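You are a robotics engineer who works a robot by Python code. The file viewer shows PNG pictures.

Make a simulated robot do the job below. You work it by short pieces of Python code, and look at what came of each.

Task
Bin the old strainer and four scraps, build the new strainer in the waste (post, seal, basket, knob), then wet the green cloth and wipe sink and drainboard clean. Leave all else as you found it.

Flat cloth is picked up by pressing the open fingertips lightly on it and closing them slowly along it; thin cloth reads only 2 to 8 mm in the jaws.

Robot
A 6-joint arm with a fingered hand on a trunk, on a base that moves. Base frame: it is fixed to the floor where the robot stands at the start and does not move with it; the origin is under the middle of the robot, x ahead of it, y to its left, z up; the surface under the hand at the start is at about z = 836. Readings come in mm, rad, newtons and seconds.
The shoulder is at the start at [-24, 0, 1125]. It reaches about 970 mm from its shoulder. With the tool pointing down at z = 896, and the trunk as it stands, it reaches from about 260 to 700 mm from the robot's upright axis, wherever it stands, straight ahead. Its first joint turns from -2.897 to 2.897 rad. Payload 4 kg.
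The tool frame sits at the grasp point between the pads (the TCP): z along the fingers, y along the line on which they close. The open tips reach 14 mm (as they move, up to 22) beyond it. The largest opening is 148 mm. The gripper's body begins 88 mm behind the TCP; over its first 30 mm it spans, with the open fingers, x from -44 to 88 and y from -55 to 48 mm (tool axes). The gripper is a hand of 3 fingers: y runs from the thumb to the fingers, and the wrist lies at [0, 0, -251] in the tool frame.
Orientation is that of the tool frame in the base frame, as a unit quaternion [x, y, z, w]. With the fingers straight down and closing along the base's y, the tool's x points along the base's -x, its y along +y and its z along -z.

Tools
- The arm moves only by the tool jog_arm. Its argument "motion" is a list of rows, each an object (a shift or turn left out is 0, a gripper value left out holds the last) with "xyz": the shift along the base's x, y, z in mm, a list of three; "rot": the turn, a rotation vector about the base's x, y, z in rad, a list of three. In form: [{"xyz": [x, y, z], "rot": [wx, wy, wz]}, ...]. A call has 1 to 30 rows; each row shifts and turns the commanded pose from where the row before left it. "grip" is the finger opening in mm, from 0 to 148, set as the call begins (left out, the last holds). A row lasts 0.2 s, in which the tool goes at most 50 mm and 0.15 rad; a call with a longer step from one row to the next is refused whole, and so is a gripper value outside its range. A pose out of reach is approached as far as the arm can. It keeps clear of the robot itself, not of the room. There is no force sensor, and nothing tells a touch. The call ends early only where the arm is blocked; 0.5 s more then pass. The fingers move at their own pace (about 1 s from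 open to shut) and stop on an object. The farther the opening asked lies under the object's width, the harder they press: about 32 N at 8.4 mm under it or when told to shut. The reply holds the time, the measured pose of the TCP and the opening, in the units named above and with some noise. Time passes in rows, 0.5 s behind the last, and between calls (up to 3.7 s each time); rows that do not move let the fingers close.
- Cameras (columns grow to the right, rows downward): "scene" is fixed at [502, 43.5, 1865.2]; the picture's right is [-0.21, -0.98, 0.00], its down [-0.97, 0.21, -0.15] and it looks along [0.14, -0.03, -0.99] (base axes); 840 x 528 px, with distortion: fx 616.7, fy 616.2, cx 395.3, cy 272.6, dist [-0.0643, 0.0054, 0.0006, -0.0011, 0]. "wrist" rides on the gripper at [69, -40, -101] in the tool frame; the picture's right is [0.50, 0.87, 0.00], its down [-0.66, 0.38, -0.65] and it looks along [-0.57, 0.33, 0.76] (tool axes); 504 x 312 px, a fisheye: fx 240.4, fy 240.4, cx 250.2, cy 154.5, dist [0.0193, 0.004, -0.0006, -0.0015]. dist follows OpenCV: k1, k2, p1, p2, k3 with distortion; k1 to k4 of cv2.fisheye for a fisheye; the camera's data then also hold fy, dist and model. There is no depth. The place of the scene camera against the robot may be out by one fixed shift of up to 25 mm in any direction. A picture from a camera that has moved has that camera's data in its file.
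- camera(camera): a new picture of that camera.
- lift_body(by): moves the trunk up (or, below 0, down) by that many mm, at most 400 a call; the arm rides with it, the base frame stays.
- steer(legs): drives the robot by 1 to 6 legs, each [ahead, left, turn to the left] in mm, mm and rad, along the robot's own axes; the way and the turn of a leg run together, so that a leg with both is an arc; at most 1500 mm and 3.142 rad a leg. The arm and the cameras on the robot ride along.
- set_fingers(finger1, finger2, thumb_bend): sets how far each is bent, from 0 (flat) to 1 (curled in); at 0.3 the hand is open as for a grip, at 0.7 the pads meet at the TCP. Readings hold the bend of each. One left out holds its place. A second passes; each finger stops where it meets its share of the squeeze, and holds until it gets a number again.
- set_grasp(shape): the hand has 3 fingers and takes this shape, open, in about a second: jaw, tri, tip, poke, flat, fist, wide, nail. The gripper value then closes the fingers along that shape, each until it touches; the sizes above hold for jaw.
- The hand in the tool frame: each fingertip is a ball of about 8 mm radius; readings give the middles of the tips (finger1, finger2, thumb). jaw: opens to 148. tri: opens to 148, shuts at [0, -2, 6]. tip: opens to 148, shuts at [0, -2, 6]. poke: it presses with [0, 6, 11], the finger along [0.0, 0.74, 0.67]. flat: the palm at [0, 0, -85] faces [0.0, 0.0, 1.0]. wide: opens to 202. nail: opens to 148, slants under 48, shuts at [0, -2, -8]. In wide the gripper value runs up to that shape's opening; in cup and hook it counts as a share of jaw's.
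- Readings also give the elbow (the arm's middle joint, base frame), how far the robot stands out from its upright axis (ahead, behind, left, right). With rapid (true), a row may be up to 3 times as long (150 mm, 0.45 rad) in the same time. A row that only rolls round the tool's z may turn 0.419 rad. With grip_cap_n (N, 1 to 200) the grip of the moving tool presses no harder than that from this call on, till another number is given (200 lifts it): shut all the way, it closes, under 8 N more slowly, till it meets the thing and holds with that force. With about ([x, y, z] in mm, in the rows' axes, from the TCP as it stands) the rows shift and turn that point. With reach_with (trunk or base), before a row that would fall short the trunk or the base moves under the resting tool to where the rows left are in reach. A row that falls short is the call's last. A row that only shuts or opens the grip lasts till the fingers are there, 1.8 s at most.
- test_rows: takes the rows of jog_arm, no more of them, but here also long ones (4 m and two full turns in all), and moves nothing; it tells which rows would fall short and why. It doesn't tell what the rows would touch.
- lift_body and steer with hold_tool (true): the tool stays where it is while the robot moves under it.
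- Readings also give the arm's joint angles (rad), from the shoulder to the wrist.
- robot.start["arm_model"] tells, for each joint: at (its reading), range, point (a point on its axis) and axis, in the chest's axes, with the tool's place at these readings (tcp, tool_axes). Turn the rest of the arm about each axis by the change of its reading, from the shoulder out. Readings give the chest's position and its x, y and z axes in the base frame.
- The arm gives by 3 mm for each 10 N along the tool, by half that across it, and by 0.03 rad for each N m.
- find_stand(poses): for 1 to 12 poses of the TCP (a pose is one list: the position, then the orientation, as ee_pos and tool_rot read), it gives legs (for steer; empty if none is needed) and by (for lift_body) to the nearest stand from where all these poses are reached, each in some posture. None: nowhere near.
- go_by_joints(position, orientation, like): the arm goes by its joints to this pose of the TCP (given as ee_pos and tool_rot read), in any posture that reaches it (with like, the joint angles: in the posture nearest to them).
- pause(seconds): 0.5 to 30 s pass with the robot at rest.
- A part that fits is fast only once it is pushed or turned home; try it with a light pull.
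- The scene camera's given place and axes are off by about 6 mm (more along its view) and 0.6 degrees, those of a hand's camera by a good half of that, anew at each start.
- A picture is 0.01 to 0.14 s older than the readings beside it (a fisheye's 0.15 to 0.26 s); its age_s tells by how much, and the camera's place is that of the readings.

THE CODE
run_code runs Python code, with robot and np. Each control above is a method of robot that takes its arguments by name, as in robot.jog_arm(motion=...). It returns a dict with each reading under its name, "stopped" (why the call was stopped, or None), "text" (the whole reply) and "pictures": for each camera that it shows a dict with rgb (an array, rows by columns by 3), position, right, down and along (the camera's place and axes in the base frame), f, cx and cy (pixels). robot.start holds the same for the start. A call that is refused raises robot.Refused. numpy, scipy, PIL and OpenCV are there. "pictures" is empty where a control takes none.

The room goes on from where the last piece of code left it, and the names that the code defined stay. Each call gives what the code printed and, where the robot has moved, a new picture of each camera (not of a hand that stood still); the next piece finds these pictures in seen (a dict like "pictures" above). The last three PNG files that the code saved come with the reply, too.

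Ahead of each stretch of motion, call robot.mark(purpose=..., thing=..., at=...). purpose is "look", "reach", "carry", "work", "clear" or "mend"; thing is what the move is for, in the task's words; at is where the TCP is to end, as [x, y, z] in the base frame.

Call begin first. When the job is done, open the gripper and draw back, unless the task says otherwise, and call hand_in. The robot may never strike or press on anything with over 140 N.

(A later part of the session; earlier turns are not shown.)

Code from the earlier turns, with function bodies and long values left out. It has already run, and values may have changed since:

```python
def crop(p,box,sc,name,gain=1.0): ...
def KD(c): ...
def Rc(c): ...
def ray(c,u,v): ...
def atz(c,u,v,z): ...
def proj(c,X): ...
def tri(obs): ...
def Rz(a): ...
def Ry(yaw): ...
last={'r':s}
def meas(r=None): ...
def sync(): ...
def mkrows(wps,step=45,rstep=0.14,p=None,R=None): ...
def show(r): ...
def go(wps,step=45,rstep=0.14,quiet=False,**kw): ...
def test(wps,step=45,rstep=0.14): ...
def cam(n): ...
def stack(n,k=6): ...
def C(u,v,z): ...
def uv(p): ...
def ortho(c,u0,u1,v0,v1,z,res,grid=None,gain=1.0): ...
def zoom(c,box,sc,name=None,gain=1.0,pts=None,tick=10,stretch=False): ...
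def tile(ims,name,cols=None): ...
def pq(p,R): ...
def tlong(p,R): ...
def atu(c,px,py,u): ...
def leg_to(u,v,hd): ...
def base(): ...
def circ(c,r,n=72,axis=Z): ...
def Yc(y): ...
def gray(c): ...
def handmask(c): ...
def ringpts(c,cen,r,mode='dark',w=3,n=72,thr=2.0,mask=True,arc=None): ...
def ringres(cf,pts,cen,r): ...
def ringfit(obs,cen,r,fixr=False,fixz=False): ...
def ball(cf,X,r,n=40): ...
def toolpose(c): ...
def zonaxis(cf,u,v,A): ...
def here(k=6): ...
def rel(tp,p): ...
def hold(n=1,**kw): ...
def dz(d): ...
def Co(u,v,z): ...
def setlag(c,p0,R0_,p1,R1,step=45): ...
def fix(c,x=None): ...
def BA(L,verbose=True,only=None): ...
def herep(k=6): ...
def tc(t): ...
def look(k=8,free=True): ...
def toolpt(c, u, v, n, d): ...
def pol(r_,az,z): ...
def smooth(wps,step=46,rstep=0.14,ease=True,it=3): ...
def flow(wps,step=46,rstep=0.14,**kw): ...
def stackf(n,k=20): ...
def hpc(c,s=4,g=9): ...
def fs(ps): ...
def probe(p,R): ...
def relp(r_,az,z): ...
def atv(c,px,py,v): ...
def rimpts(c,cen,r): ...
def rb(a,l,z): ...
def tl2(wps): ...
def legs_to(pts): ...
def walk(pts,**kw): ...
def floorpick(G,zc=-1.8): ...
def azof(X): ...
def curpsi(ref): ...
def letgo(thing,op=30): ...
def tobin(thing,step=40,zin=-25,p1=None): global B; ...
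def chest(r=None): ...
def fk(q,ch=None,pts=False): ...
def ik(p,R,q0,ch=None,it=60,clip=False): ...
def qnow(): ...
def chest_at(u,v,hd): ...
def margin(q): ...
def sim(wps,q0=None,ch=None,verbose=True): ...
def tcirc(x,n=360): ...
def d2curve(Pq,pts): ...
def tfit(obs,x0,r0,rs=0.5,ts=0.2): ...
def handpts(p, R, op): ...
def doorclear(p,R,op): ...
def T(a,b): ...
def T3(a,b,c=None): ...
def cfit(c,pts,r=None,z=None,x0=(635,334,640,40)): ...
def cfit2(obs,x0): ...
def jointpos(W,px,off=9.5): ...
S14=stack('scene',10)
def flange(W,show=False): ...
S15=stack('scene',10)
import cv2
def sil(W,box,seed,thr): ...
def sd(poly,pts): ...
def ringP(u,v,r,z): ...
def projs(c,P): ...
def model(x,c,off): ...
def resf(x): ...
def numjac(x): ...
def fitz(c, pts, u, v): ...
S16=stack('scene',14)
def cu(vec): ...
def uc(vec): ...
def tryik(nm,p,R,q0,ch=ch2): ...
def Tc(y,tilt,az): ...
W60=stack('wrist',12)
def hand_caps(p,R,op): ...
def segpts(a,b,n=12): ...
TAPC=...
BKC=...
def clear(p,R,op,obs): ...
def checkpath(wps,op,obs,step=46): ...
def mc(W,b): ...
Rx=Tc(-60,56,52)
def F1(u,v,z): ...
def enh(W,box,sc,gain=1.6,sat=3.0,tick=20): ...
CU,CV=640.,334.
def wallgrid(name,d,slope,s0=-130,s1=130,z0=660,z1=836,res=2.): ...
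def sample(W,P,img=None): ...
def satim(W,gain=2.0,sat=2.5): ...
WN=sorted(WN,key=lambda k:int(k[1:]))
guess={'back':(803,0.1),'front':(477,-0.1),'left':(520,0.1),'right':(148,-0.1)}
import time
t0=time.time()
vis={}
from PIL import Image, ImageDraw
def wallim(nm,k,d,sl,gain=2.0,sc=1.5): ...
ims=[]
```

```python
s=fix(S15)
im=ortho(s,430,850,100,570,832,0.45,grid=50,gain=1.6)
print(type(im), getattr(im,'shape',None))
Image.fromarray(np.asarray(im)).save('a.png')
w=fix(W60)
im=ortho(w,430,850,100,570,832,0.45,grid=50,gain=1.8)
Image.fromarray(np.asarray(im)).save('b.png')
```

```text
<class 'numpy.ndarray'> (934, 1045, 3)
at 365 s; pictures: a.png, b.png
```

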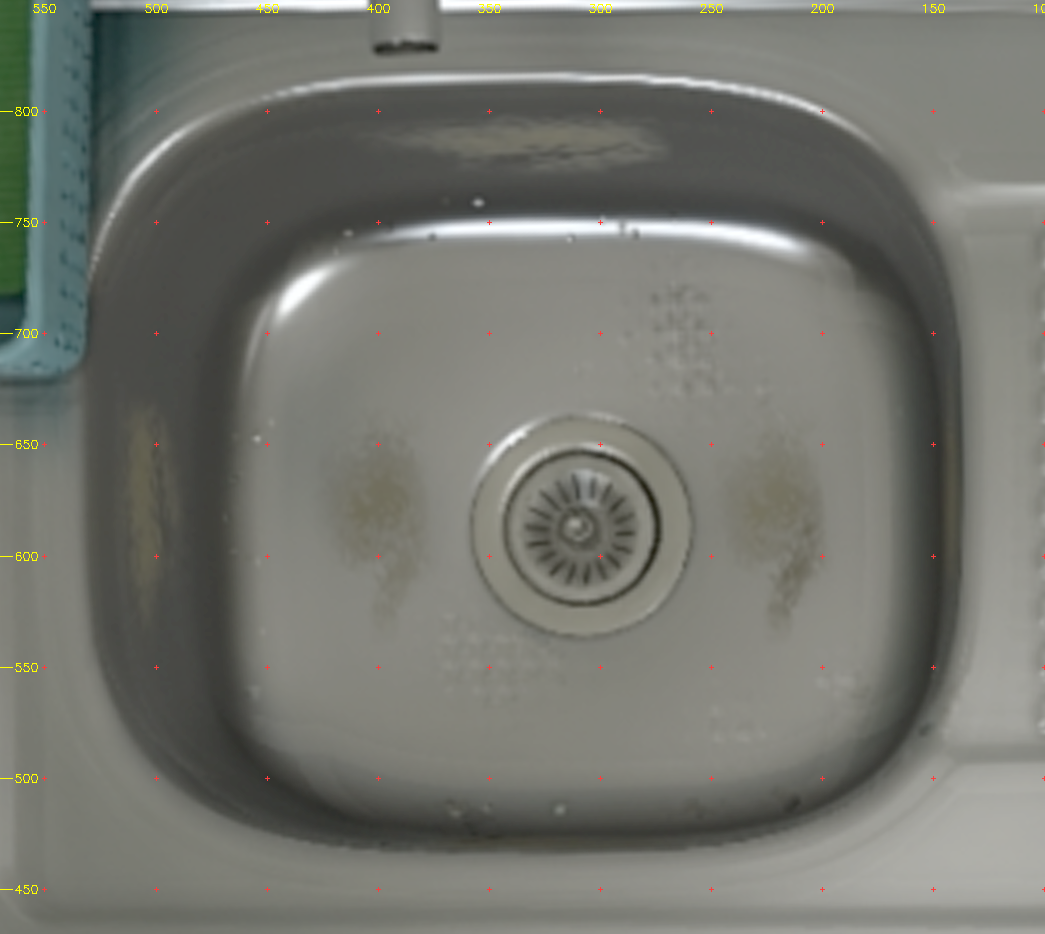

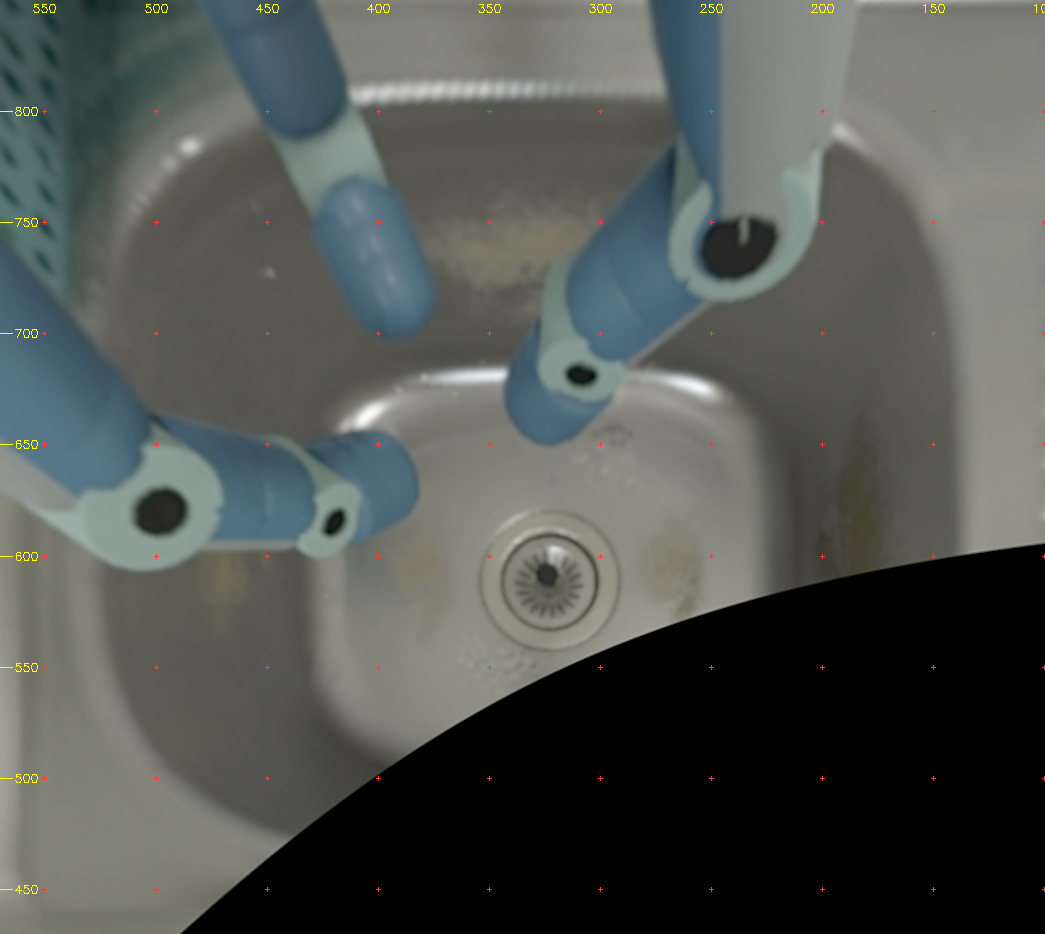

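```python
s=fix(S14)
for px in [(480,275),(583,262),(575,290),(535,312),(545,255),(490,262),(513,305)]: print(px,uv(atz(s,*px,832)))
for y in (210,224,238,252,266,280,294,308,322,336): print(y,uv(atz(s,450,y,832))[0].round(),end='; ')
print()
s=fix(S15)
for px in [(247,275),(271,280),(260,256),(259,311),(353,278),(379,285),(367,258),(366,314)]: print(px,uv(atz(s,*px,649)))
Rd=Tc(-12,19,-43)
wps=[(C(838,270,942),Rx,25),(C(760,160,930),Tc(-40,30,35)),(C(672,50,885),Rd),(C(668,45,862),Rd,14)]
sim(wps+[(C(668,45,846),Rd),(C(672,-135,846),Rd),(C(580,-135,846),Rd),(C(580,45,846),Rd)])
print(checkpath(wps,12,TAPC))
```

```text
(480, 275) [635.33  32.34 832.  ]
(583, 262) [ 662.07 -141.22  832.  ]
(575, 290) [ 614.32 -126.86  832.  ]
(535, 312) [575.89 -59.44 832.  ]
(545, 255) [672.2  -76.92 832.  ]
(490, 262) [657.74  15.73 832.  ]
(513, 305) [586.59 -22.82 832.  ]
210 745.0; 224 721.0; 238 697.0; 252 673.0; 266 649.0; 280 626.0; 294 602.0; 308 579.0; 322 556.0; 336 533.0; 
(247, 275) [649.84 465.61 649.  ]
(271, 280) [641.19 417.61 649.  ]
(260, 256) [688.43 442.14 649.  ]
(259, 311) [579.57 437.75 649.  ]
(353, 278) [649.45 256.68 649.  ]
(379, 285) [636.98 205.3  649.  ]
(367, 258) [689.97 230.56 649.  ]
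(366, 314) [579.46 228.83 649.  ]
rows 27 maxerr 0.0 min margin [0.33, 0.76, 0.67, 1.59, 0.78, 0.69] max dq [0.07, 0.14, 0.29, 0.12, 0.15, 0.09] end [2.3, 0.77, 0.0, 1.76, 0.2, 0.42, -2.11]
[(25.4, 371, 71), (63.8, 409, 88), (83.8, 430, 100), (96.4, 445, 111), (114.2, 462, 126), (135.2, 480, 141), (155.2, 497, 155), (169.2, 514, 167), (179.0, 530, 179), (189.1, 547, 192), (194.9, 548, 204), (194.5, 538, 215), (202.9, 540, 230), (211.1, 547, 236)]
at 365 s; pictures: none, as the robot has not moved
```

```python
robot.mark(purpose='carry',thing='green cloth to the drainboard',at=[float(x) for x in C(668,45,847)])
flow(wps)
p,R,W75=look(3)
S26=stack('scene',6)
go([(tc(C(668,45,846)),Rd,6)])
p,R,W76=look(3,free=False)
print(uv(p), last['r']['opening'], last['r']['fingertips'])
tile([zoom(x,(255,70,325,150),7,None,tick=5,gain=1.5) for x in (S16,S26)],'a.png',cols=2)
tile([zoom(x,(60,0,440,260),2.2,None,tick=20,gain=1.3) for x in (W75,W76)],'b.png',cols=2)
```

```text
t 368.3 pos [ 663.3 -106.8  861.6] err [ 2.58  1.35 -0.4 ] rerr [-0.19 -0.26 -0.14] open 5.1 stopped None 
   q [2.218, 0.901, 0.0, 1.417, 0.113, 0.613, -1.937] base [179.8, 397.5, 1.478] trunk [-187.0, 130.0] elbow [416.1, 183.3, 1274.0]
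at [669.75  47.67 861.05] off [-2.31 -2.21  0.95]
t 369.8 pos [ 660.1 -110.2  852.4] err [1.69 0.16 5.45] rerr [-0.37 -0.43  0.09] open 5.1 stopped None 
   q [2.222, 0.915, 0.0, 1.426, 0.119, 0.588, -1.944] base [179.8, 397.5, 1.478] trunk [-187.0, 130.0] elbow [417.1, 181.3, 1266.6]
at [667.91  43.52 852.22] off [-2.31 -2.21  0.95]
[667.91  43.52 852.22] 5.4 [[7.3, 12.9, -1.5], [-15.0, 2.6, 4.7], [0.2, 0.1, 4.9]]
at 370 s; pictures: scene, wrist, a.png, b.png
```

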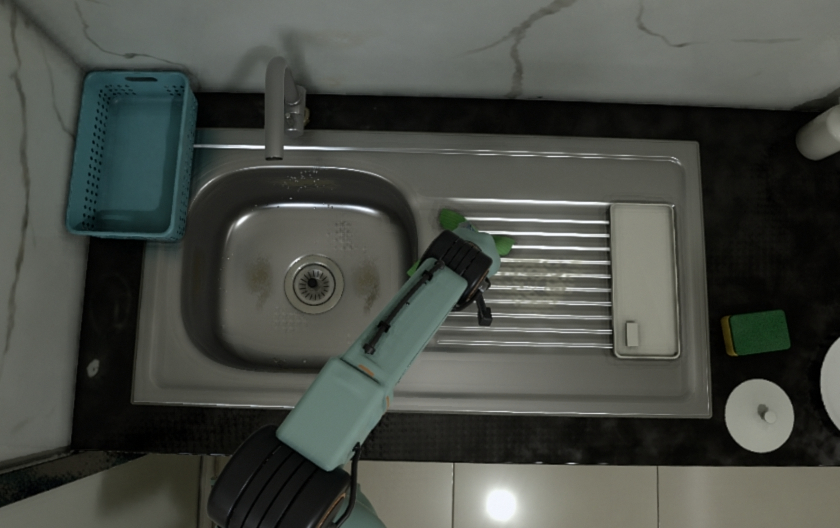

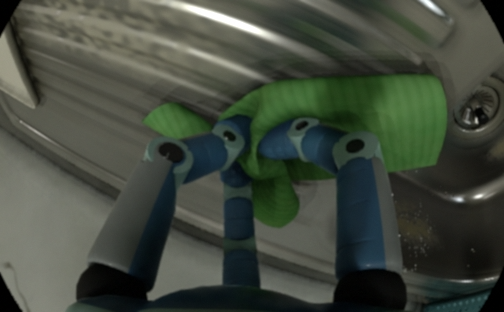

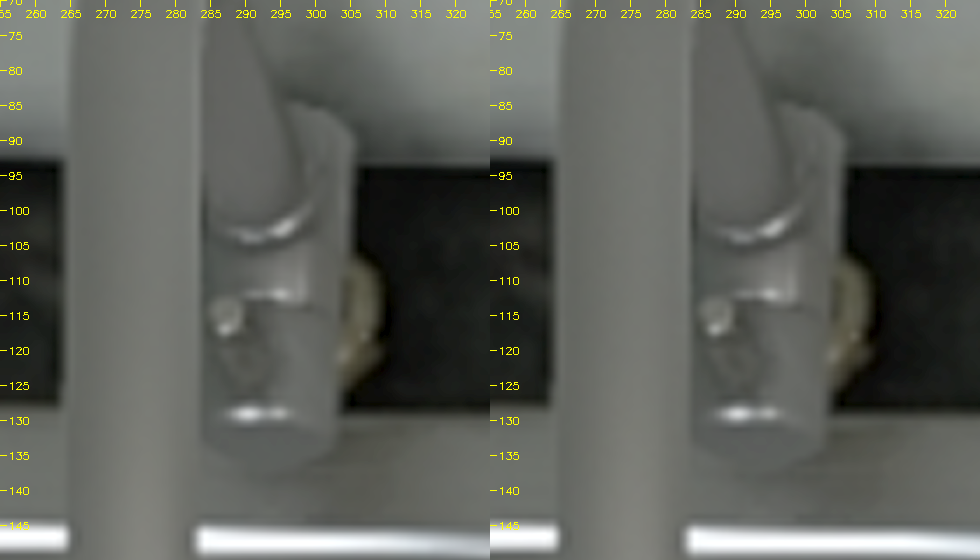

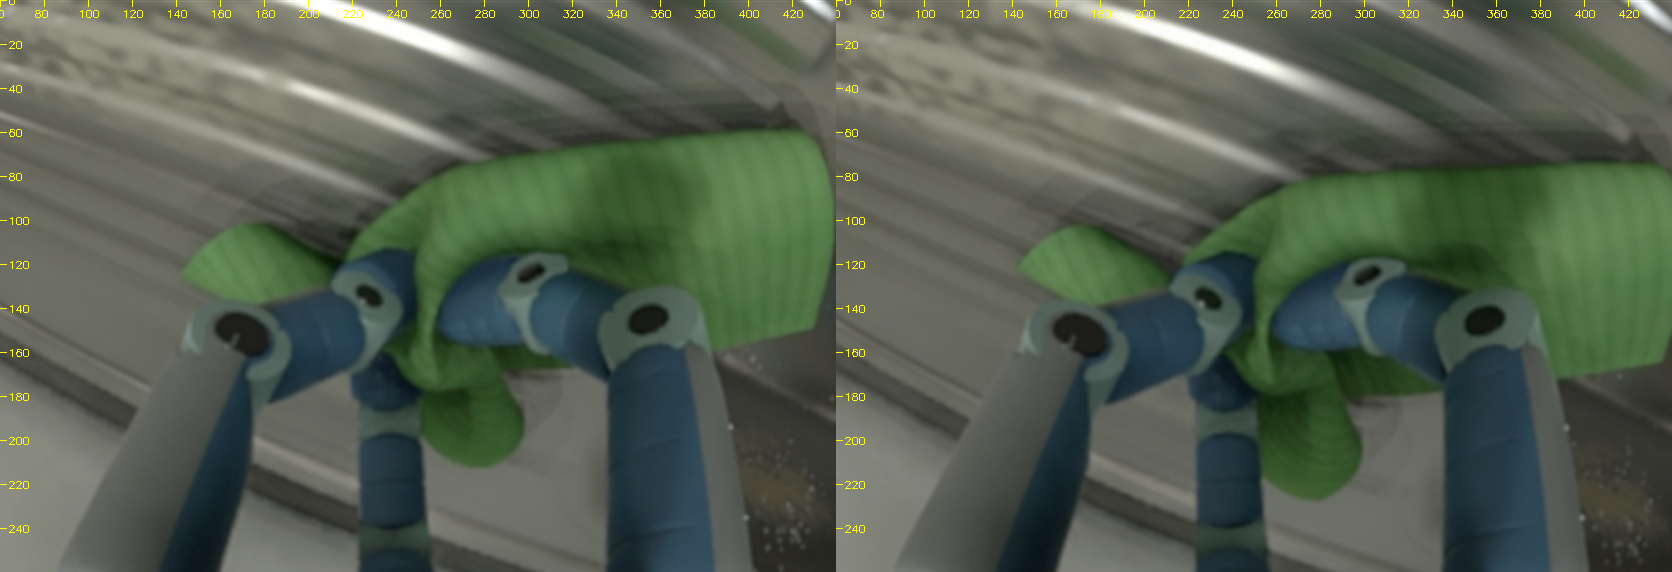

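```python
robot.mark(purpose='work',thing='wipe the drainboard',at=[float(x) for x in C(642,45,852)])
zc=848.5
def P_(u,v,z): return tc(C(u,v,z))
wps=[(P_(665,25,zc),Rd,20),(P_(663,-132,zc),Rd,27),(P_(642,-132,zc),Rd,21),(P_(642,50,zc),Rd,27)]
go(wps)
p,R,W77=look(3,free=False)
S27=stack('scene',6)
print(uv(p), last['r']['opening'], last['r']['fingertips'])
tile([enh(x,(440,220,630,335),4.2) for x in (S26,S27)],'a.png',cols=1)
zoom(W77,(0,0,504,312),2.4,'b.png',tick=20,gain=1.3)
```

```text
t 373.8 pos [633.8 -99.6 851.9] err [-0.43 -0.03  2.45] rerr [-0.56 -0.29 -0.06] open 5.4 stopped None 
   q [2.239, 0.855, 0.0, 1.548, 0.131, 0.524, -1.976] base [179.8, 397.6, 1.478] trunk [-187.0, 130.0] elbow [403.2, 187.5, 1284.1]
at [640.47  46.98 852.12] off [-2.31 -2.21  0.95]
[640.47  46.98 852.12] 5.4 [[7.3, 12.9, -1.5], [-14.5, 4.6, 5.2], [0.2, 0.1, 4.9]]
at 374 s; pictures: scene, wrist, a.png, b.png
```

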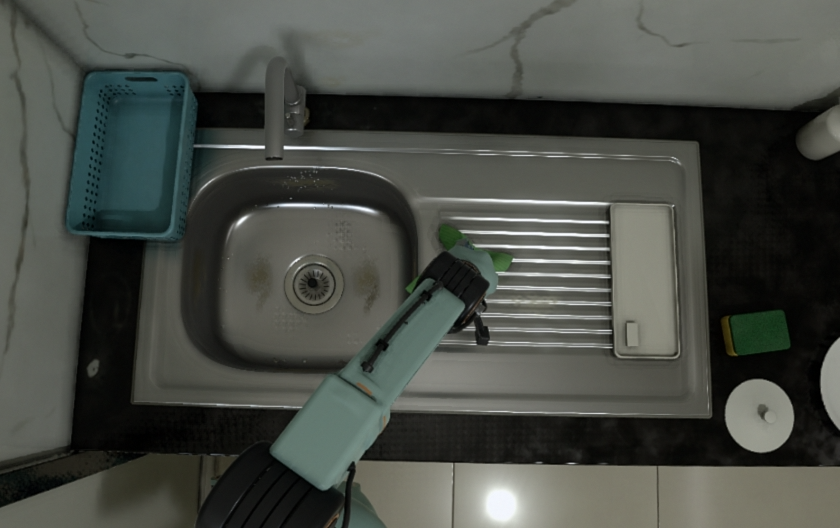

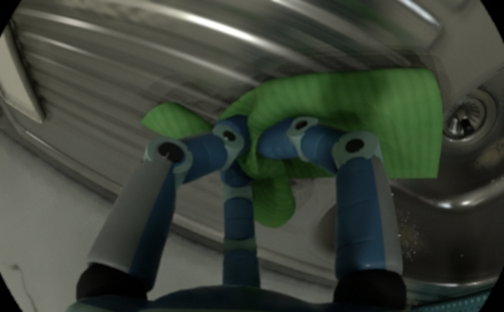

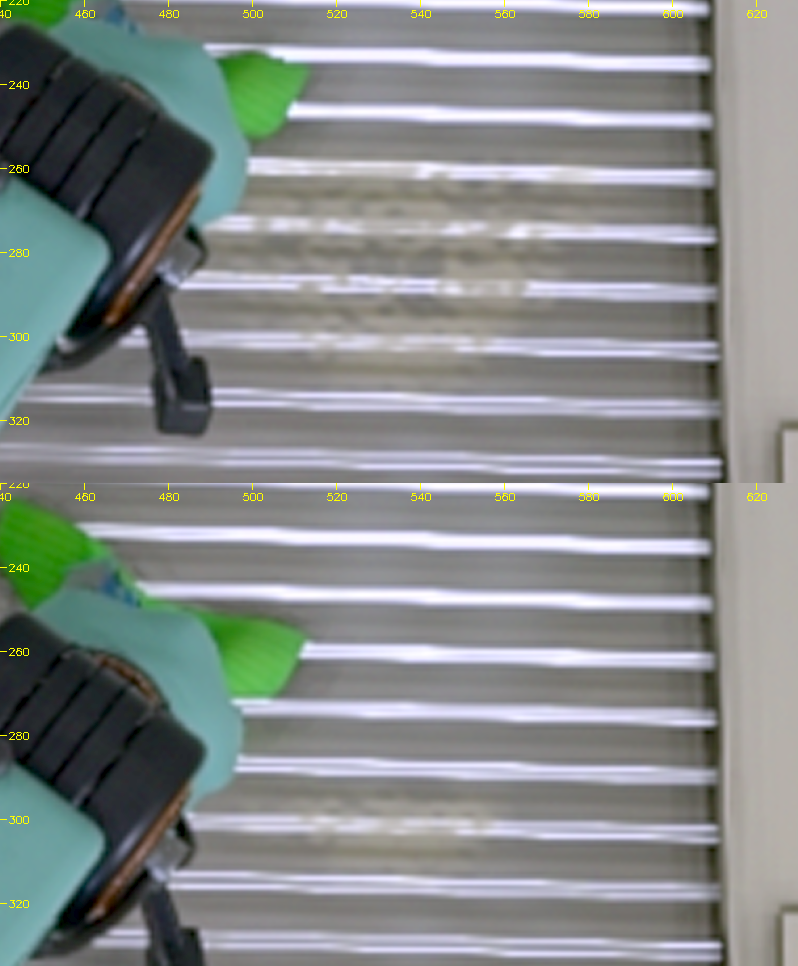

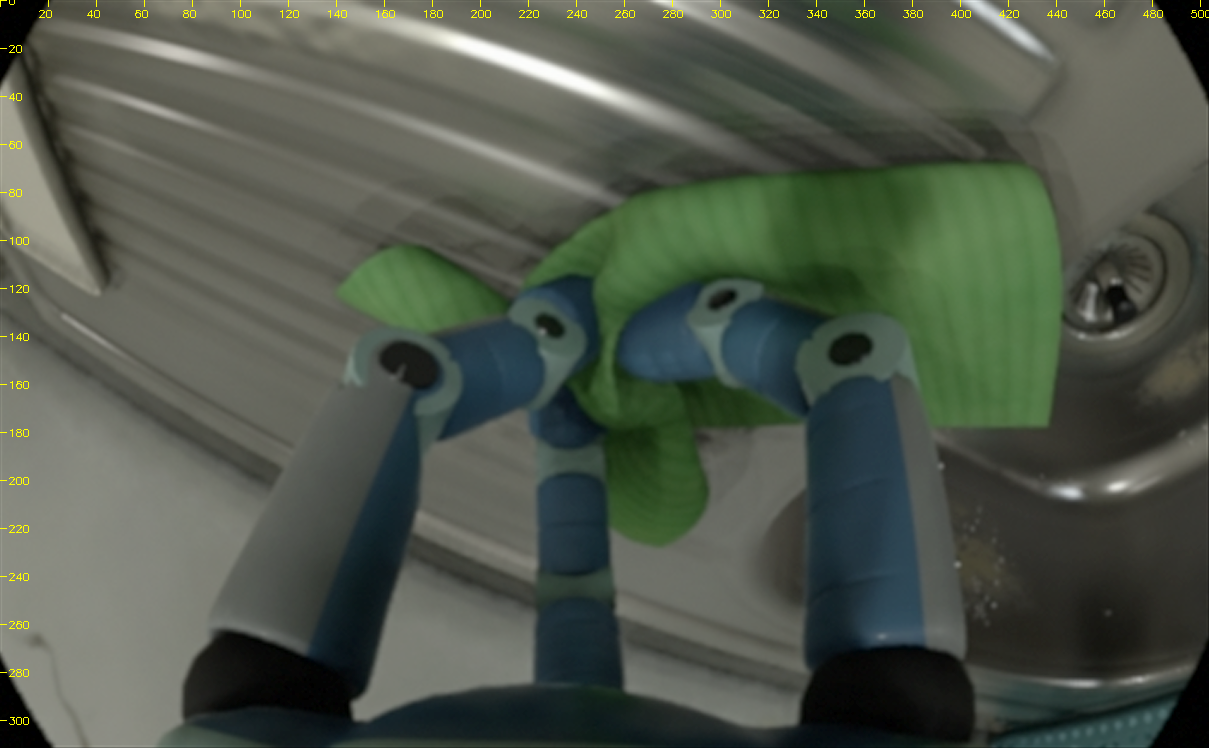

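```python
robot.mark(purpose='work',thing='wipe the drainboard',at=[float(x) for x in C(585,45,852)])
wps=[(P_(615,42,zc),Rd,27),(P_(612,-128,zc),Rd,28),(P_(587,-124,zc),Rd,25),(P_(587,45,zc),Rd,28)]
go(wps)
p,R,W78=look(3,free=False)
S28=stack('scene',8)
print(uv(p), last['r']['opening'], last['r']['fingertips'])
tile([enh(x,(440,220,630,335),4.2) for x in (S27,S28)],'a.png',cols=1)
zoom(W78,(0,0,504,312),2.4,'b.png',tick=20,gain=1.3)
```

```text
t 378.4 pos [579.6 -93.8 851. ] err [ 0.06 -1.87  1.55] rerr [-0.42 -0.2  -0.06] open 5.4 stopped None 
   q [2.3, 0.771, 0.0, 1.73, 0.188, 0.435, -2.093] base [179.8, 397.5, 1.478] trunk [-187.0, 130.0] elbow [377.5, 193.7, 1307.9]
at [586.57  43.09 850.77] off [-2.31 -2.21  0.95]
[586.57  43.09 850.77] 5.4 [[7.3, 12.9, -1.5], [-14.5, 4.6, 5.2], [0.2, 0.1, 4.9]]
at 379 s; pictures: scene, wrist, a.png, b.png
```

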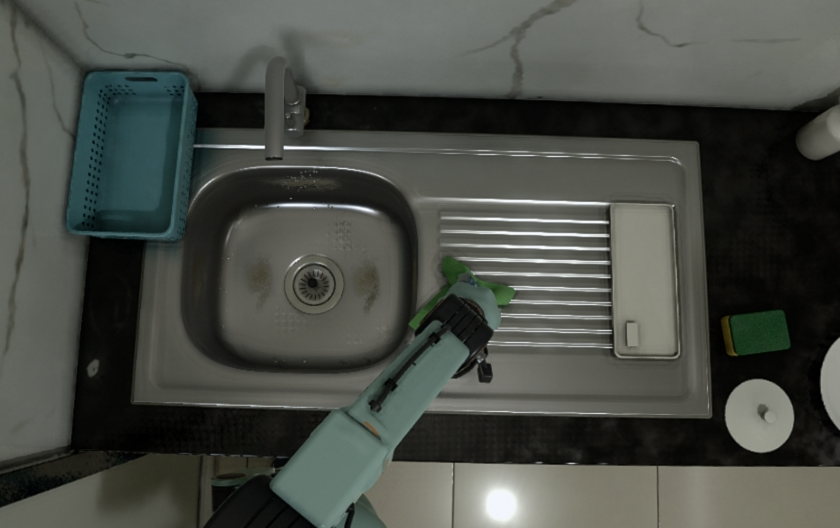

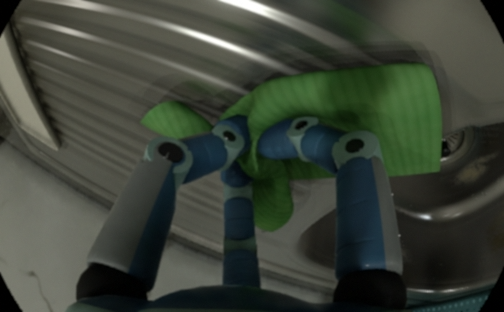

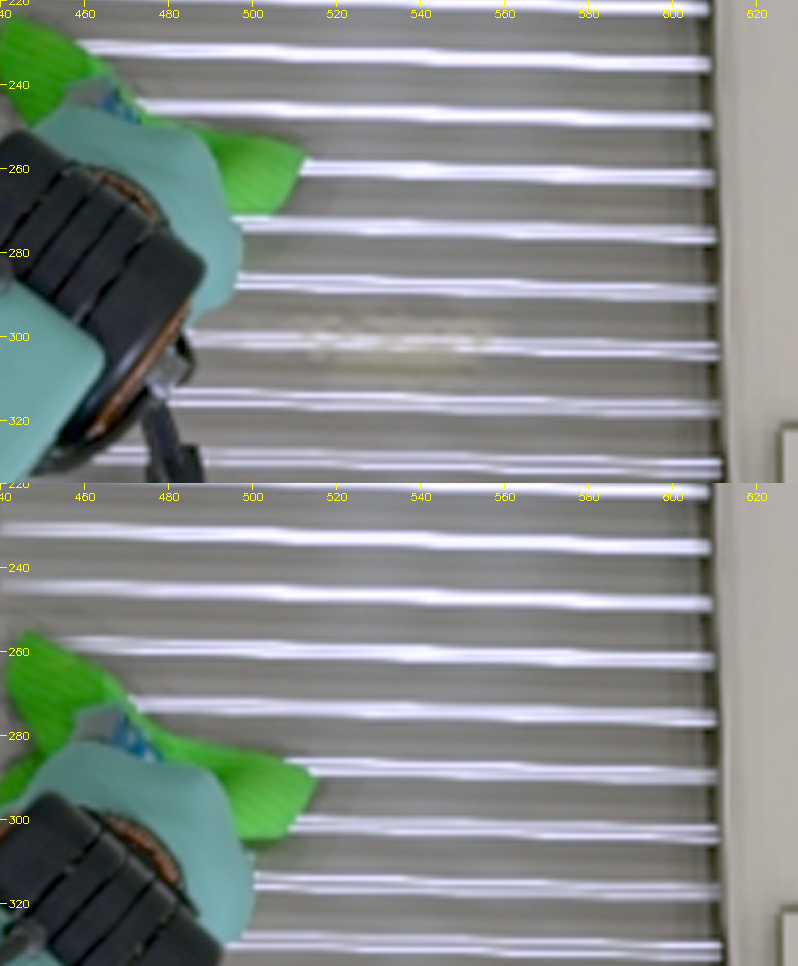

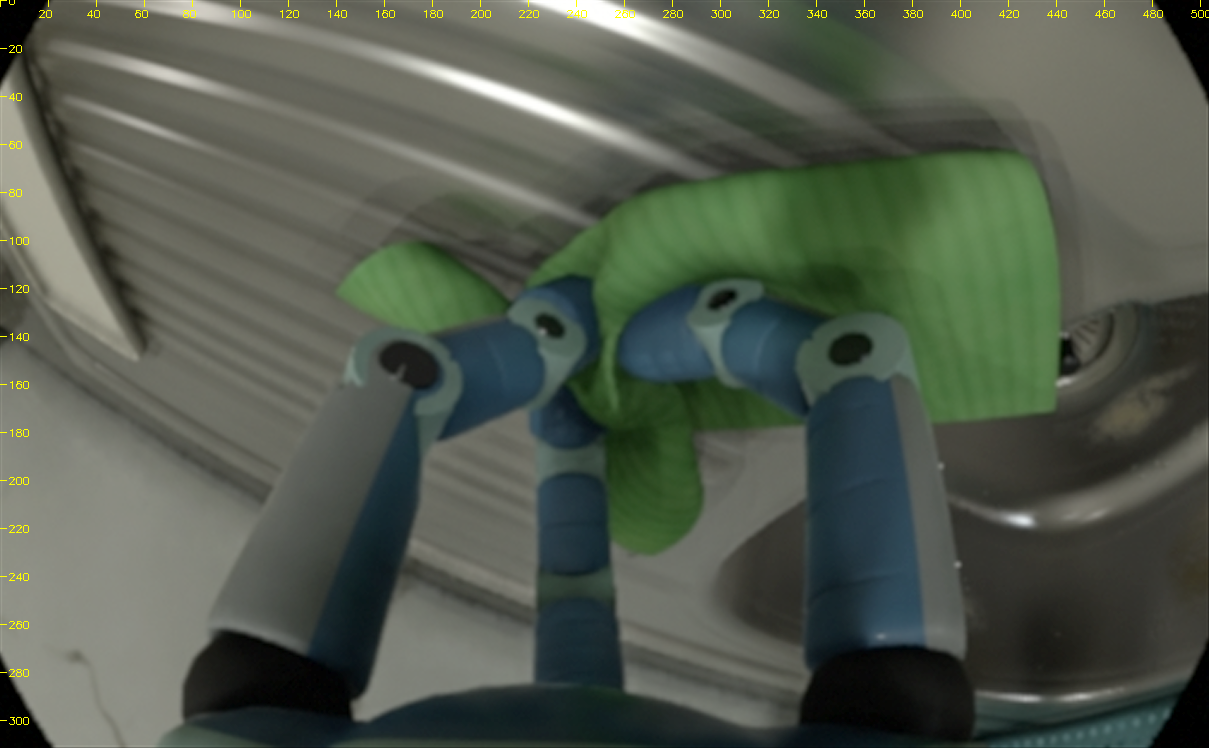

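```python
BU,BV=639.,334.
def ab(z): return 169.5+0.05*(z-755),193.5+0.05*(z-755)
th=np.linspace(0,2*np.pi,160,endpoint=False)
BW=[]
for z in np.arange(670,837,8.):
    a,b=ab(z); n_=3.7
    BW+=[(BU+a*np.sign(np.cos(t))*abs(np.cos(t))**(2/n_),BV+b*np.sign(np.sin(t))*abs(np.sin(t))**(2/n_),z) for t in np.r_[th,np.linspace(-.1,.1,40),np.pi/2+np.linspace(-.1,.1,40),np.pi+np.linspace(-.1,.1,40),-np.pi/2+np.linspace(-.1,.1,40),np.add.outer(np.arange(4)*np.pi/2,np.linspace(-.01,.01,21)).ravel()]]
for u in np.arange(330,900,8.):
    for v in np.arange(-100,690,8.):
        a,b=ab(836)
        if (abs(u-BU)/a)**3.7+(abs(v-BV)/b)**3.7>1: BW.append((u,v,836))
BW=np.array([C(*q) for q in BW])
from scipy.spatial import cKDTree
KT=cKDTree(BW)
def armclear(p,R,q):
    caps=hand_caps(p,R,12)
    nm=['dist']*1+['mid','prox']; nm=nm*3+['body','cam']
    d={}
    for n_,(a,b,r) in zip(nm,caps):
        d[n_]=min(d.get(n_,1e9),KT.query(segpts(a,b))[0].min()-r)
    wr=p-251*R[:,2]
    d['wrist']=KT.query(wr)[0]-68
    d['tap']=clear(p,R,12,TAPC+BKC)[0]
    return {k:int(v_) for k,v_ in d.items()}
def wallpt(nm,s_,z,d):
    a,b=ab(z)
    if nm in('front','back'):
        a2=a*(1-(abs(s_-BV)/b)**3.7)**(1/3.7); return C(BU+(a2-d)*(1 if nm=='back' else -1),s_,z)
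    b2=b*(1-(abs(s_-BU)/a)**3.7)**(1/3.7); return C(s_,BV+(b2-d)*(1 if nm=='left' else -1),z)
WR={'front':Tc(52,52,168),'left':Tc(-10,55,90),'back':Tc(-80,57,20),'right':Tc(-190,55,-90)}
WS={'front':(272,375),'left':(582,688),'back':(292,398),'right':(588,694)}
Q0={'front':[1.8,1.0,0,1.2,0.3,1.8,-2.7],'left':[1.8,1.,0,1.4,1.3,1.2,-2.2],'back':[1.8,1,0,1.4,1.4,0.6,-1.5],'right':[1.7,1,0,1.4,-1.1,1.,2.]}
for nm in WR:
    for s_ in WS[nm]:
        for z in (785,722):
            p_=wallpt(nm,s_,z,20); q,e=ik(p_,WR[nm],np.array(Q0[nm],float))
            print(nm,s_,z,q,round(e,1),armclear(p_,WR[nm],q))
```

```text
front 272 785 [ 1.93  1.18  0.    1.3   0.09  1.65 -2.83] 0.0 {'dist': -1, 'mid': 6, 'prox': 14, 'body': 68, 'cam': 9, 'wrist': 75, 'tap': 117}
front 272 722 [ 1.91  1.31  0.    1.21  0.11  1.6  -2.82] 0.0 {'dist': -1, 'mid': 6, 'prox': 12, 'body': 52, 'cam': 2, 'wrist': 36, 'tap': 147}
front 375 785 [ 1.77  1.11  0.    1.39  0.23  1.61 -2.73] 0.0 {'dist': -1, 'mid': 7, 'prox': 16, 'body': 82, 'cam': 63, 'wrist': 102, 'tap': 85}
front 375 722 [ 1.75  1.25  0.    1.31  0.24  1.55 -2.73] 0.0 {'dist': -1, 'mid': 7, 'prox': 14, 'body': 78, 'cam': 63, 'wrist': 67, 'tap': 116}
left 582 785 [ 1.84  0.99  0.    1.79  1.28  1.22 -2.55] 0.0 {'dist': 0, 'mid': 11, 'prox': 21, 'body': 68, 'cam': 10, 'wrist': 84, 'tap': 105}
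left 582 722 [ 1.82  1.13  0.    1.72  1.33  1.2  -2.63] 0.0 {'dist': 0, 'mid': 11, 'prox': 21, 'body': 64, 'cam': 7, 'wrist': 53, 'tap': 148}
left 688 785 [ 1.81  1.16  0.    1.33  1.21  1.3  -2.26] 0.0 {'dist': 1, 'mid': 14, 'prox': 27, 'body': 77, 'cam': 96, 'wrist': 90, 'tap': 82}
left 688 722 [ 1.8   1.29  0.    1.25  1.24  1.28 -2.32] 0.0 {'dist': 1, 'mid': 14, 'prox': 27, 'body': 71, 'cam': 96, 'wrist': 61, 'tap': 117}
back 292 785 [ 1.99  1.07  0.    1.66  2.16  0.77 -2.37] 0.0 {'dist': 0, 'mid': 9, 'prox': 16, 'body': 66, 'cam': 116, 'wrist': 54, 'tap': 94}
back 292 722 [ 1.97  1.21  0.    1.6   2.25  0.81 -2.46] 0.0 {'dist': 0, 'mid': 9, 'prox': 16, 'body': 37, 'cam': 116, 'wrist': 19, 'tap': 135}
back 398 785 [ 1.78  1.    0.    1.76  2.42  0.73 -2.47] 0.0 {'dist': 0, 'mid': 10, 'prox': 20, 'body': 82, 'cam': 70, 'wrist': 87, 'tap': 82}
back 398 722 [ 1.76  1.14  0.    1.7   2.5   0.79 -2.55] 0.0 {'dist': 0, 'mid': 10, 'prox': 20, 'body': 75, 'cam': 67, 'wrist': 57, 'tap': 124}
right 588 785 [ 1.71  0.96  0.    1.79 -1.19  0.86  2.76] 0.0 {'dist': 1, 'mid': 14, 'prox': 27, 'body': 74, 'cam': 96, 'wrist': 88, 'tap': 117}
right 588 722 [ 1.68  1.11  0.    1.72 -1.23  0.84  2.86] 0.0 {'dist': 1, 'mid': 14, 'prox': 27, 'body': 69, 'cam': 96, 'wrist': 59, 'tap': 127}
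right 694 785 [ 1.71  1.14  0.    1.33 -0.99  0.99  2.44] 0.0 {'dist': 1, 'mid': 11, 'prox': 22, 'body': 71, 'cam': 12, 'wrist': 86, 'tap': 92}
right 694 722 [ 1.69  1.27  0.    1.25 -1.01  0.97  2.51] 0.0 {'dist': 0, 'mid': 11, 'prox': 21, 'body': 65, 'cam': 9, 'wrist': 55, 'tap': 107}
at 379 s; pictures: none, as the robot has not moved
```

```python
WR={'front':Tc(57,60,172),'left':Tc(-3,60,88),'back':Tc(-80,60,14),'right':Tc(-183,60,-90)}
WS={'front':(280,378),'left':(585,688),'back':(296,398),'right':(588,690)}
for nm in WR:
    for s_ in WS[nm]:
        for z in (785,724):
            p_=wallpt(nm,s_,z,20); q,e=ik(p_,WR[nm],np.array(Q0[nm],float))
            print(nm,s_,z,q,round(e,1),armclear(p_,WR[nm],q))
Rf=WR['front']
wps=[(C(590,60,890),Tc(-5,12,-43),22),(C(590,200,935),Tc(25,15,165)),(C(560,330,880),Tc(50,48,172)),(wallpt('front',376,800,48),Rf),(wallpt('front',376,786,26),Rf,12)]
sim(wps)
print([min(armclear(x[0],x[1],None).values()) for x in smooth(wps)])
```

```text
front 280 785 [ 1.89  1.27  0.    1.18  0.05  1.8  -2.87] 0.0 {'dist': 0, 'mid': 11, 'prox': 23, 'body': 78, 'cam': 18, 'wrist': 61, 'tap': 122}
front 280 724 [ 1.87  1.41  0.    1.07  0.07  1.77 -2.86] 0.0 {'dist': 0, 'mid': 10, 'prox': 22, 'body': 54, 'cam': 15, 'wrist': 36, 'tap': 123}
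front 378 785 [ 1.73  1.21  0.    1.26  0.19  1.77 -2.77] 0.0 {'dist': 0, 'mid': 11, 'prox': 24, 'body': 85, 'cam': 77, 'wrist': 67, 'tap': 97}
front 378 724 [ 1.71  1.35  0.    1.15  0.21  1.74 -2.77] 0.0 {'dist': 0, 'mid': 11, 'prox': 24, 'body': 57, 'cam': 77, 'wrist': 39, 'tap': 98}
left 585 785 [ 1.85  1.03  0.    1.78  1.34  1.29 -2.75] 0.0 {'dist': 2, 'mid': 14, 'prox': 26, 'body': 66, 'cam': 13, 'wrist': 67, 'tap': 105}
left 585 724 [ 1.84  1.17  0.    1.71  1.38  1.27 -2.82] 0.0 {'dist': 1, 'mid': 14, 'prox': 25, 'body': 62, 'cam': 10, 'wrist': 45, 'tap': 157}
left 688 785 [ 1.83  1.19  0.    1.34  1.29  1.35 -2.46] 0.0 {'dist': 2, 'mid': 16, 'prox': 30, 'body': 79, 'cam': 101, 'wrist': 86, 'tap': 93}
left 688 724 [ 1.81  1.32  0.    1.26  1.32  1.33 -2.51] 0.0 {'dist': 2, 'mid': 16, 'prox': 30, 'body': 75, 'cam': 101, 'wrist': 65, 'tap': 129}
back 296 785 [ 1.95  1.06  0.    1.73  2.4   0.8  -2.6 ] 0.0 {'dist': 0, 'mid': 11, 'prox': 22, 'body': 79, 'cam': 116, 'wrist': 61, 'tap': 97}
back 296 724 [ 1.93  1.2   0.    1.67  2.47  0.85 -2.67] 0.0 {'dist': 0, 'mid': 11, 'prox': 22, 'body': 56, 'cam': 116, 'wrist': 38, 'tap': 137}
back 398 785 [ 1.74  1.    0.    1.8   2.65  0.77 -2.69] 0.0 {'dist': 0, 'mid': 13, 'prox': 25, 'body': 88, 'cam': 61, 'wrist': 70, 'tap': 85}
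back 398 724 [ 1.72  1.14  0.    1.74  2.71  0.84 -2.74] 0.0 {'dist': 0, 'mid': 12, 'prox': 25, 'body': 61, 'cam': 58, 'wrist': 43, 'tap': 127}
right 588 785 [ 1.68  1.    0.    1.77 -1.23  0.94  2.7 ] 0.0 {'dist': 2, 'mid': 16, 'prox': 29, 'body': 73, 'cam': 103, 'wrist': 76, 'tap': 108}
right 588 724 [ 1.65  1.14  0.    1.7  -1.26  0.92  2.78] 0.0 {'dist': 2, 'mid': 15, 'prox': 28, 'body': 69, 'cam': 103, 'wrist': 55, 'tap': 125}
right 690 785 [ 1.68  1.17  0.    1.33 -1.07  1.05  2.4 ] 0.0 {'dist': 1, 'mid': 15, 'prox': 28, 'body': 73, 'cam': 19, 'wrist': 78, 'tap': 85}
right 690 724 [ 1.66  1.3   0.    1.25 -1.08  1.04  2.45] 0.0 {'dist': 1, 'mid': 14, 'prox': 27, 'body': 69, 'cam': 16, 'wrist': 55, 'tap': 104}
rows 19 maxerr 0.0 min margin [0.56, 0.82, 0.84, 2.67, 0.13, 0.23] max dq [0.06, 0.07, 0.07, 0.02, 0.14, 0.06] end [1.74, 1.22, 0.0, 1.22, 0.19, 1.79, -2.77]
[10, 36, 47, 56, 64, 72, 84, 97, 78, 48, 18, -7, -7, 32, 23, 5]
at 379 s; pictures: none, as the robot has not moved
```

```python
def pathclear(wps):
    o=[]
    for x in smooth(wps):
        d=armclear(x[0],x[1],None); wr=x[0]-251*x[1][:,2]
        d['wtap']=int(min(np.linalg.norm(segpts(a,b,30)-wr,axis=1).min()-r for a,b,r in TAPC+BKC)-68)
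        k=min(d,key=d.get); o.append((k,d[k]))
    return o
wps=[(C(590,60,890),Tc(-5,12,-43),22),(C(585,200,925),Tc(20,6,165)),(C(555,320,830),Tc(45,25,172)),(C(535,365,790),Tc(55,48,172)),(wallpt('front',376,786,45),Rf),(wallpt('front',376,784,28),Rf,12)]
sim(wps); print(pathclear(wps))
```

```text
rows 18 maxerr 0.0 min margin [0.56, 0.79, 0.84, 2.67, 0.15, 0.24] max dq [0.07, 0.1, 0.11, 0.01, 0.14, 0.07] end [1.73, 1.23, 0.0, 1.21, 0.19, 1.8, -2.77]
[('dist', 11), ('dist', 37), ('dist', 48), ('dist', 59), ('dist', 67), ('dist', 80), ('wtap', 91), ('wtap', 55), ('wtap', 26), ('wtap', 4), ('wtap', 1), ('wtap', 17), ('dist', 40), ('dist', 26), ('dist', 7)]
at 379 s; pictures: none, as the robot has not moved
```

```python
wps=[(C(588,60,890),Tc(-5,12,-43),22),(C(575,190,920),Tc(20,6,165)),(C(545,262,835),Tc(45,25,172)),(C(530,280,795),Tc(55,48,172)),(wallpt('front',284,786,45),Rf),(wallpt('front',284,784,28),Rf,12)]
sim(wps); pc=pathclear(wps); print(pc)
if min(v_ for k,v_ in pc if k!='dist')>12:
    robot.mark(purpose='carry',thing='green cloth to the front wall of the sink',at=[float(x) for x in wallpt('front',284,784,20)])
    flow(wps)
    p,R,W79=look(3)
    go([(tc(wallpt('front',284,782,16)),Rf,4)])
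    p,R,W80=look(3,free=False)
    S29=stack('scene',8)
    print(uv(p), uv(wallpt('front',284,782,0)), last['r']['opening'], last['r']['fingertips'])
    tile([enh(x,(0,0,504,312),1.7,gain=2.2,sat=2) for x in (W79,W80)],'b.png',cols=2)
    tile([enh(S29,(420,185,630,365),4)],'a.png')
```

```text
rows 18 maxerr 0.0 min margin [0.56, 0.73, 0.84, 2.67, 0.12, 0.14] max dq [0.05, 0.11, 0.12, 0.01, 0.14, 0.07] end [1.88, 1.29, 0.0, 1.13, 0.06, 1.83, -2.86]
[('dist', 11), ('dist', 37), ('dist', 46), ('dist', 56), ('dist', 60), ('dist', 65), ('dist', 69), ('dist', 70), ('dist', 60), ('wtap', 45), ('wtap', 39), ('dist', 42), ('cam', 31), ('cam', 24), ('dist', 7)]
t 382.3 pos [548.8 165.4 784. ] err [0.85 1.77 0.  ] rerr [ 0.27 -0.1   0.05] open 3.8 stopped None 
   q [1.88, 1.286, 0.0, 1.131, 0.059, 1.829, -2.864] base [179.8, 397.5, 1.478] trunk [-187.0, 130.0] elbow [516.4, 227.1, 1124.6]
at [496.38 285.84 781.7 ] off [-0.45 -1.79  2.3 ]
t 383.9 pos [538.6 165.5 783.2] err [ 2.69  0.95 -1.1 ] rerr [ 0.   -0.18  0.01] open 4.0 stopped None 
   q [1.887, 1.26, 0.0, 1.192, 0.054, 1.792, -2.869] base [179.8, 397.5, 1.478] trunk [-187.0, 130.0] elbow [514.1, 229.4, 1134.2]
at [485.27 284.62 782.02] off [-0.45 -1.79  2.3 ]
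[485.27 284.62 782.02] [468.45 284.   782.  ] 4.0 [[5.6, 14.5, 0.0], [-15.5, 0.0, 5.1], [-0.1, 1.0, 5.0]]
at 384 s; pictures: scene, wrist, b.png, a.png
```

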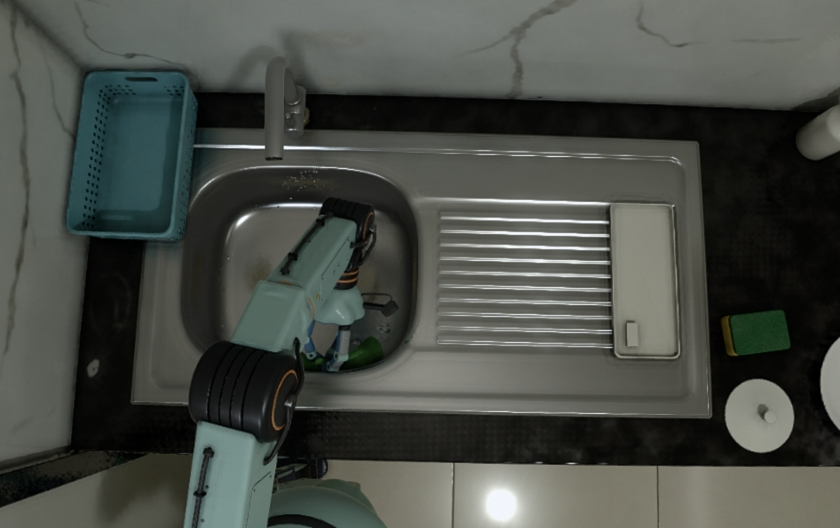

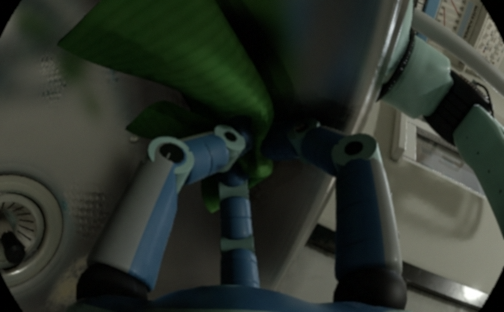

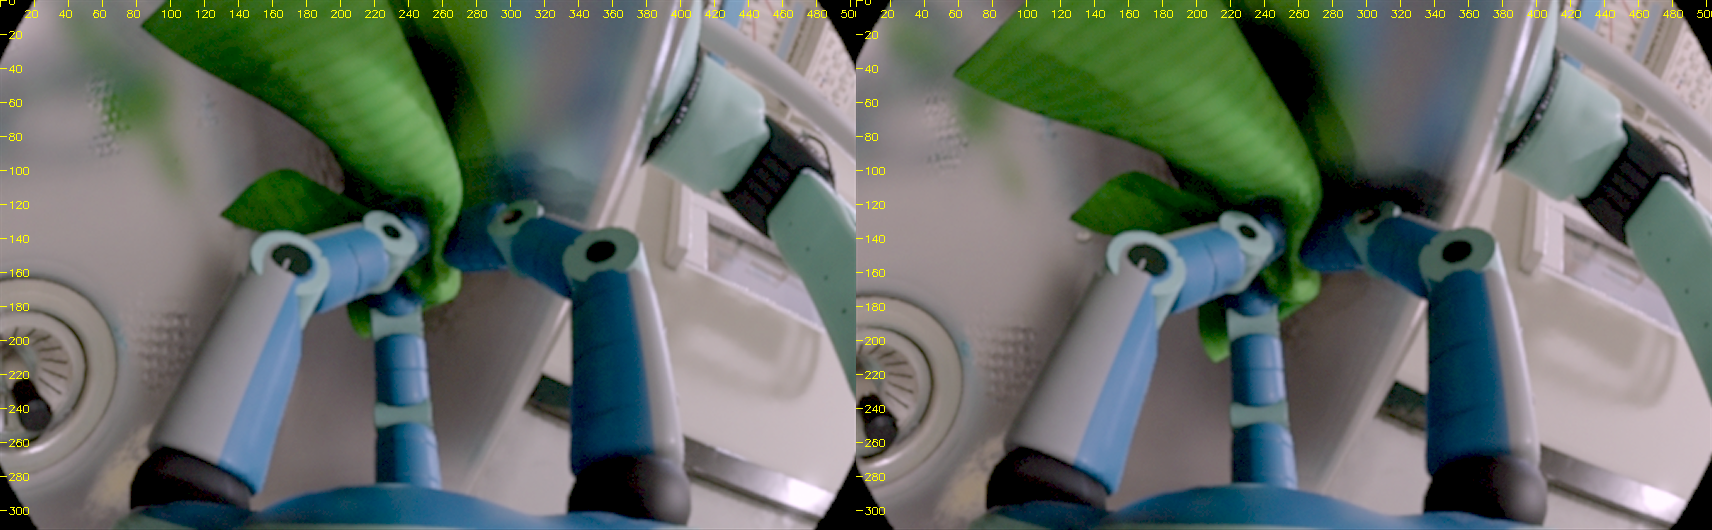

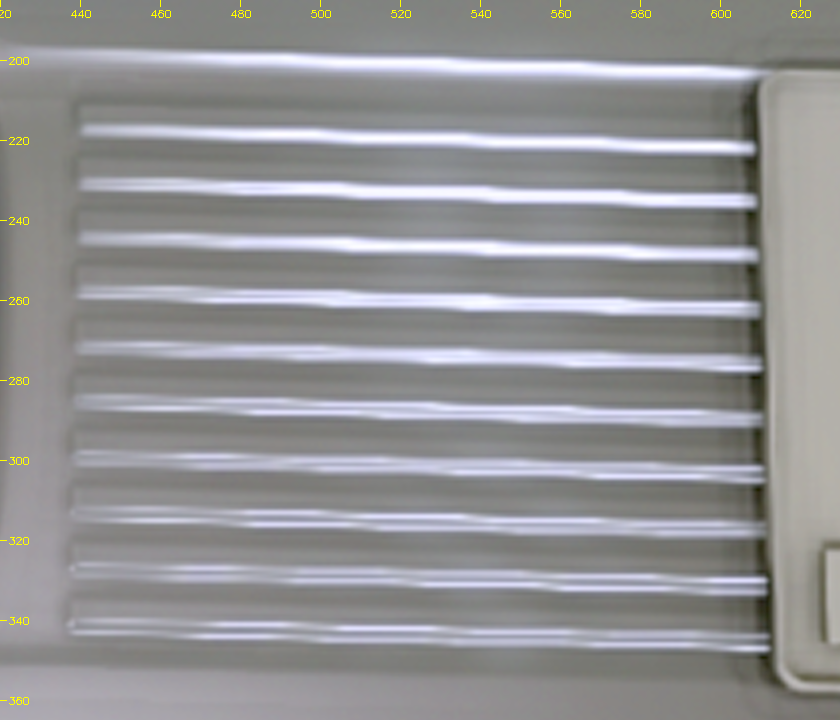

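```python
robot.mark(purpose='work',thing='wipe the front wall of the sink',at=[float(x) for x in wallpt('front',282,752,16)])
d_=12.5
go([(tc(wallpt('front',284,780,d_)),Rf,4)],quiet=True)
p,R,Wt=look(1,free=False); print('give',uv(p)[0]-uv(wallpt('front',284,780,d_))[0])
def lane(nm,a,b,z,d,Rr,step=24):
    n=max(1,int(np.ceil(abs(b-a)/step)))
    return [(tc(wallpt(nm,s_,z,d)),Rr,step+3) for s_ in np.linspace(a,b,n+1)]
go(lane('front',284,380,780,d_,Rf)[1:]+lane('front',380,281,752,d_,Rf))
p,R,W81=look(4,free=False)
print(uv(p), uv(wallpt('front',281,752,d_)), last['r']['opening'], last['r']['fingertips'])
tile([enh(x,(0,0,504,312),1.7,gain=2.4,sat=2) for x in (W80,W81)],'b.png',cols=2)
```

```text
at [485.18 283.46 781.85] off [-0.45 -1.79  2.3 ]
give 4.131699949597021
t 388.0 pos [537.4 163.1 754.2] err [ 4.04  1.03 -0.1 ] rerr [ 0.13 -0.24 -0.07] open 4.0 stopped None 
   q [1.883, 1.325, 0.0, 1.152, 0.059, 1.77, -2.869] base [179.8, 397.5, 1.478] trunk [-187.0, 130.0] elbow [517.2, 222.9, 1110.5]
at [486.23 280.89 754.17] off [-0.45 -1.79  2.3 ]
[486.23 280.89 754.17] [482.53 281.   752.  ] 4.0 [[5.6, 14.5, 0.0], [-15.9, 0.3, 3.7], [-0.1, 1.0, 5.0]]
at 389 s; pictures: scene, wrist, b.png
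```

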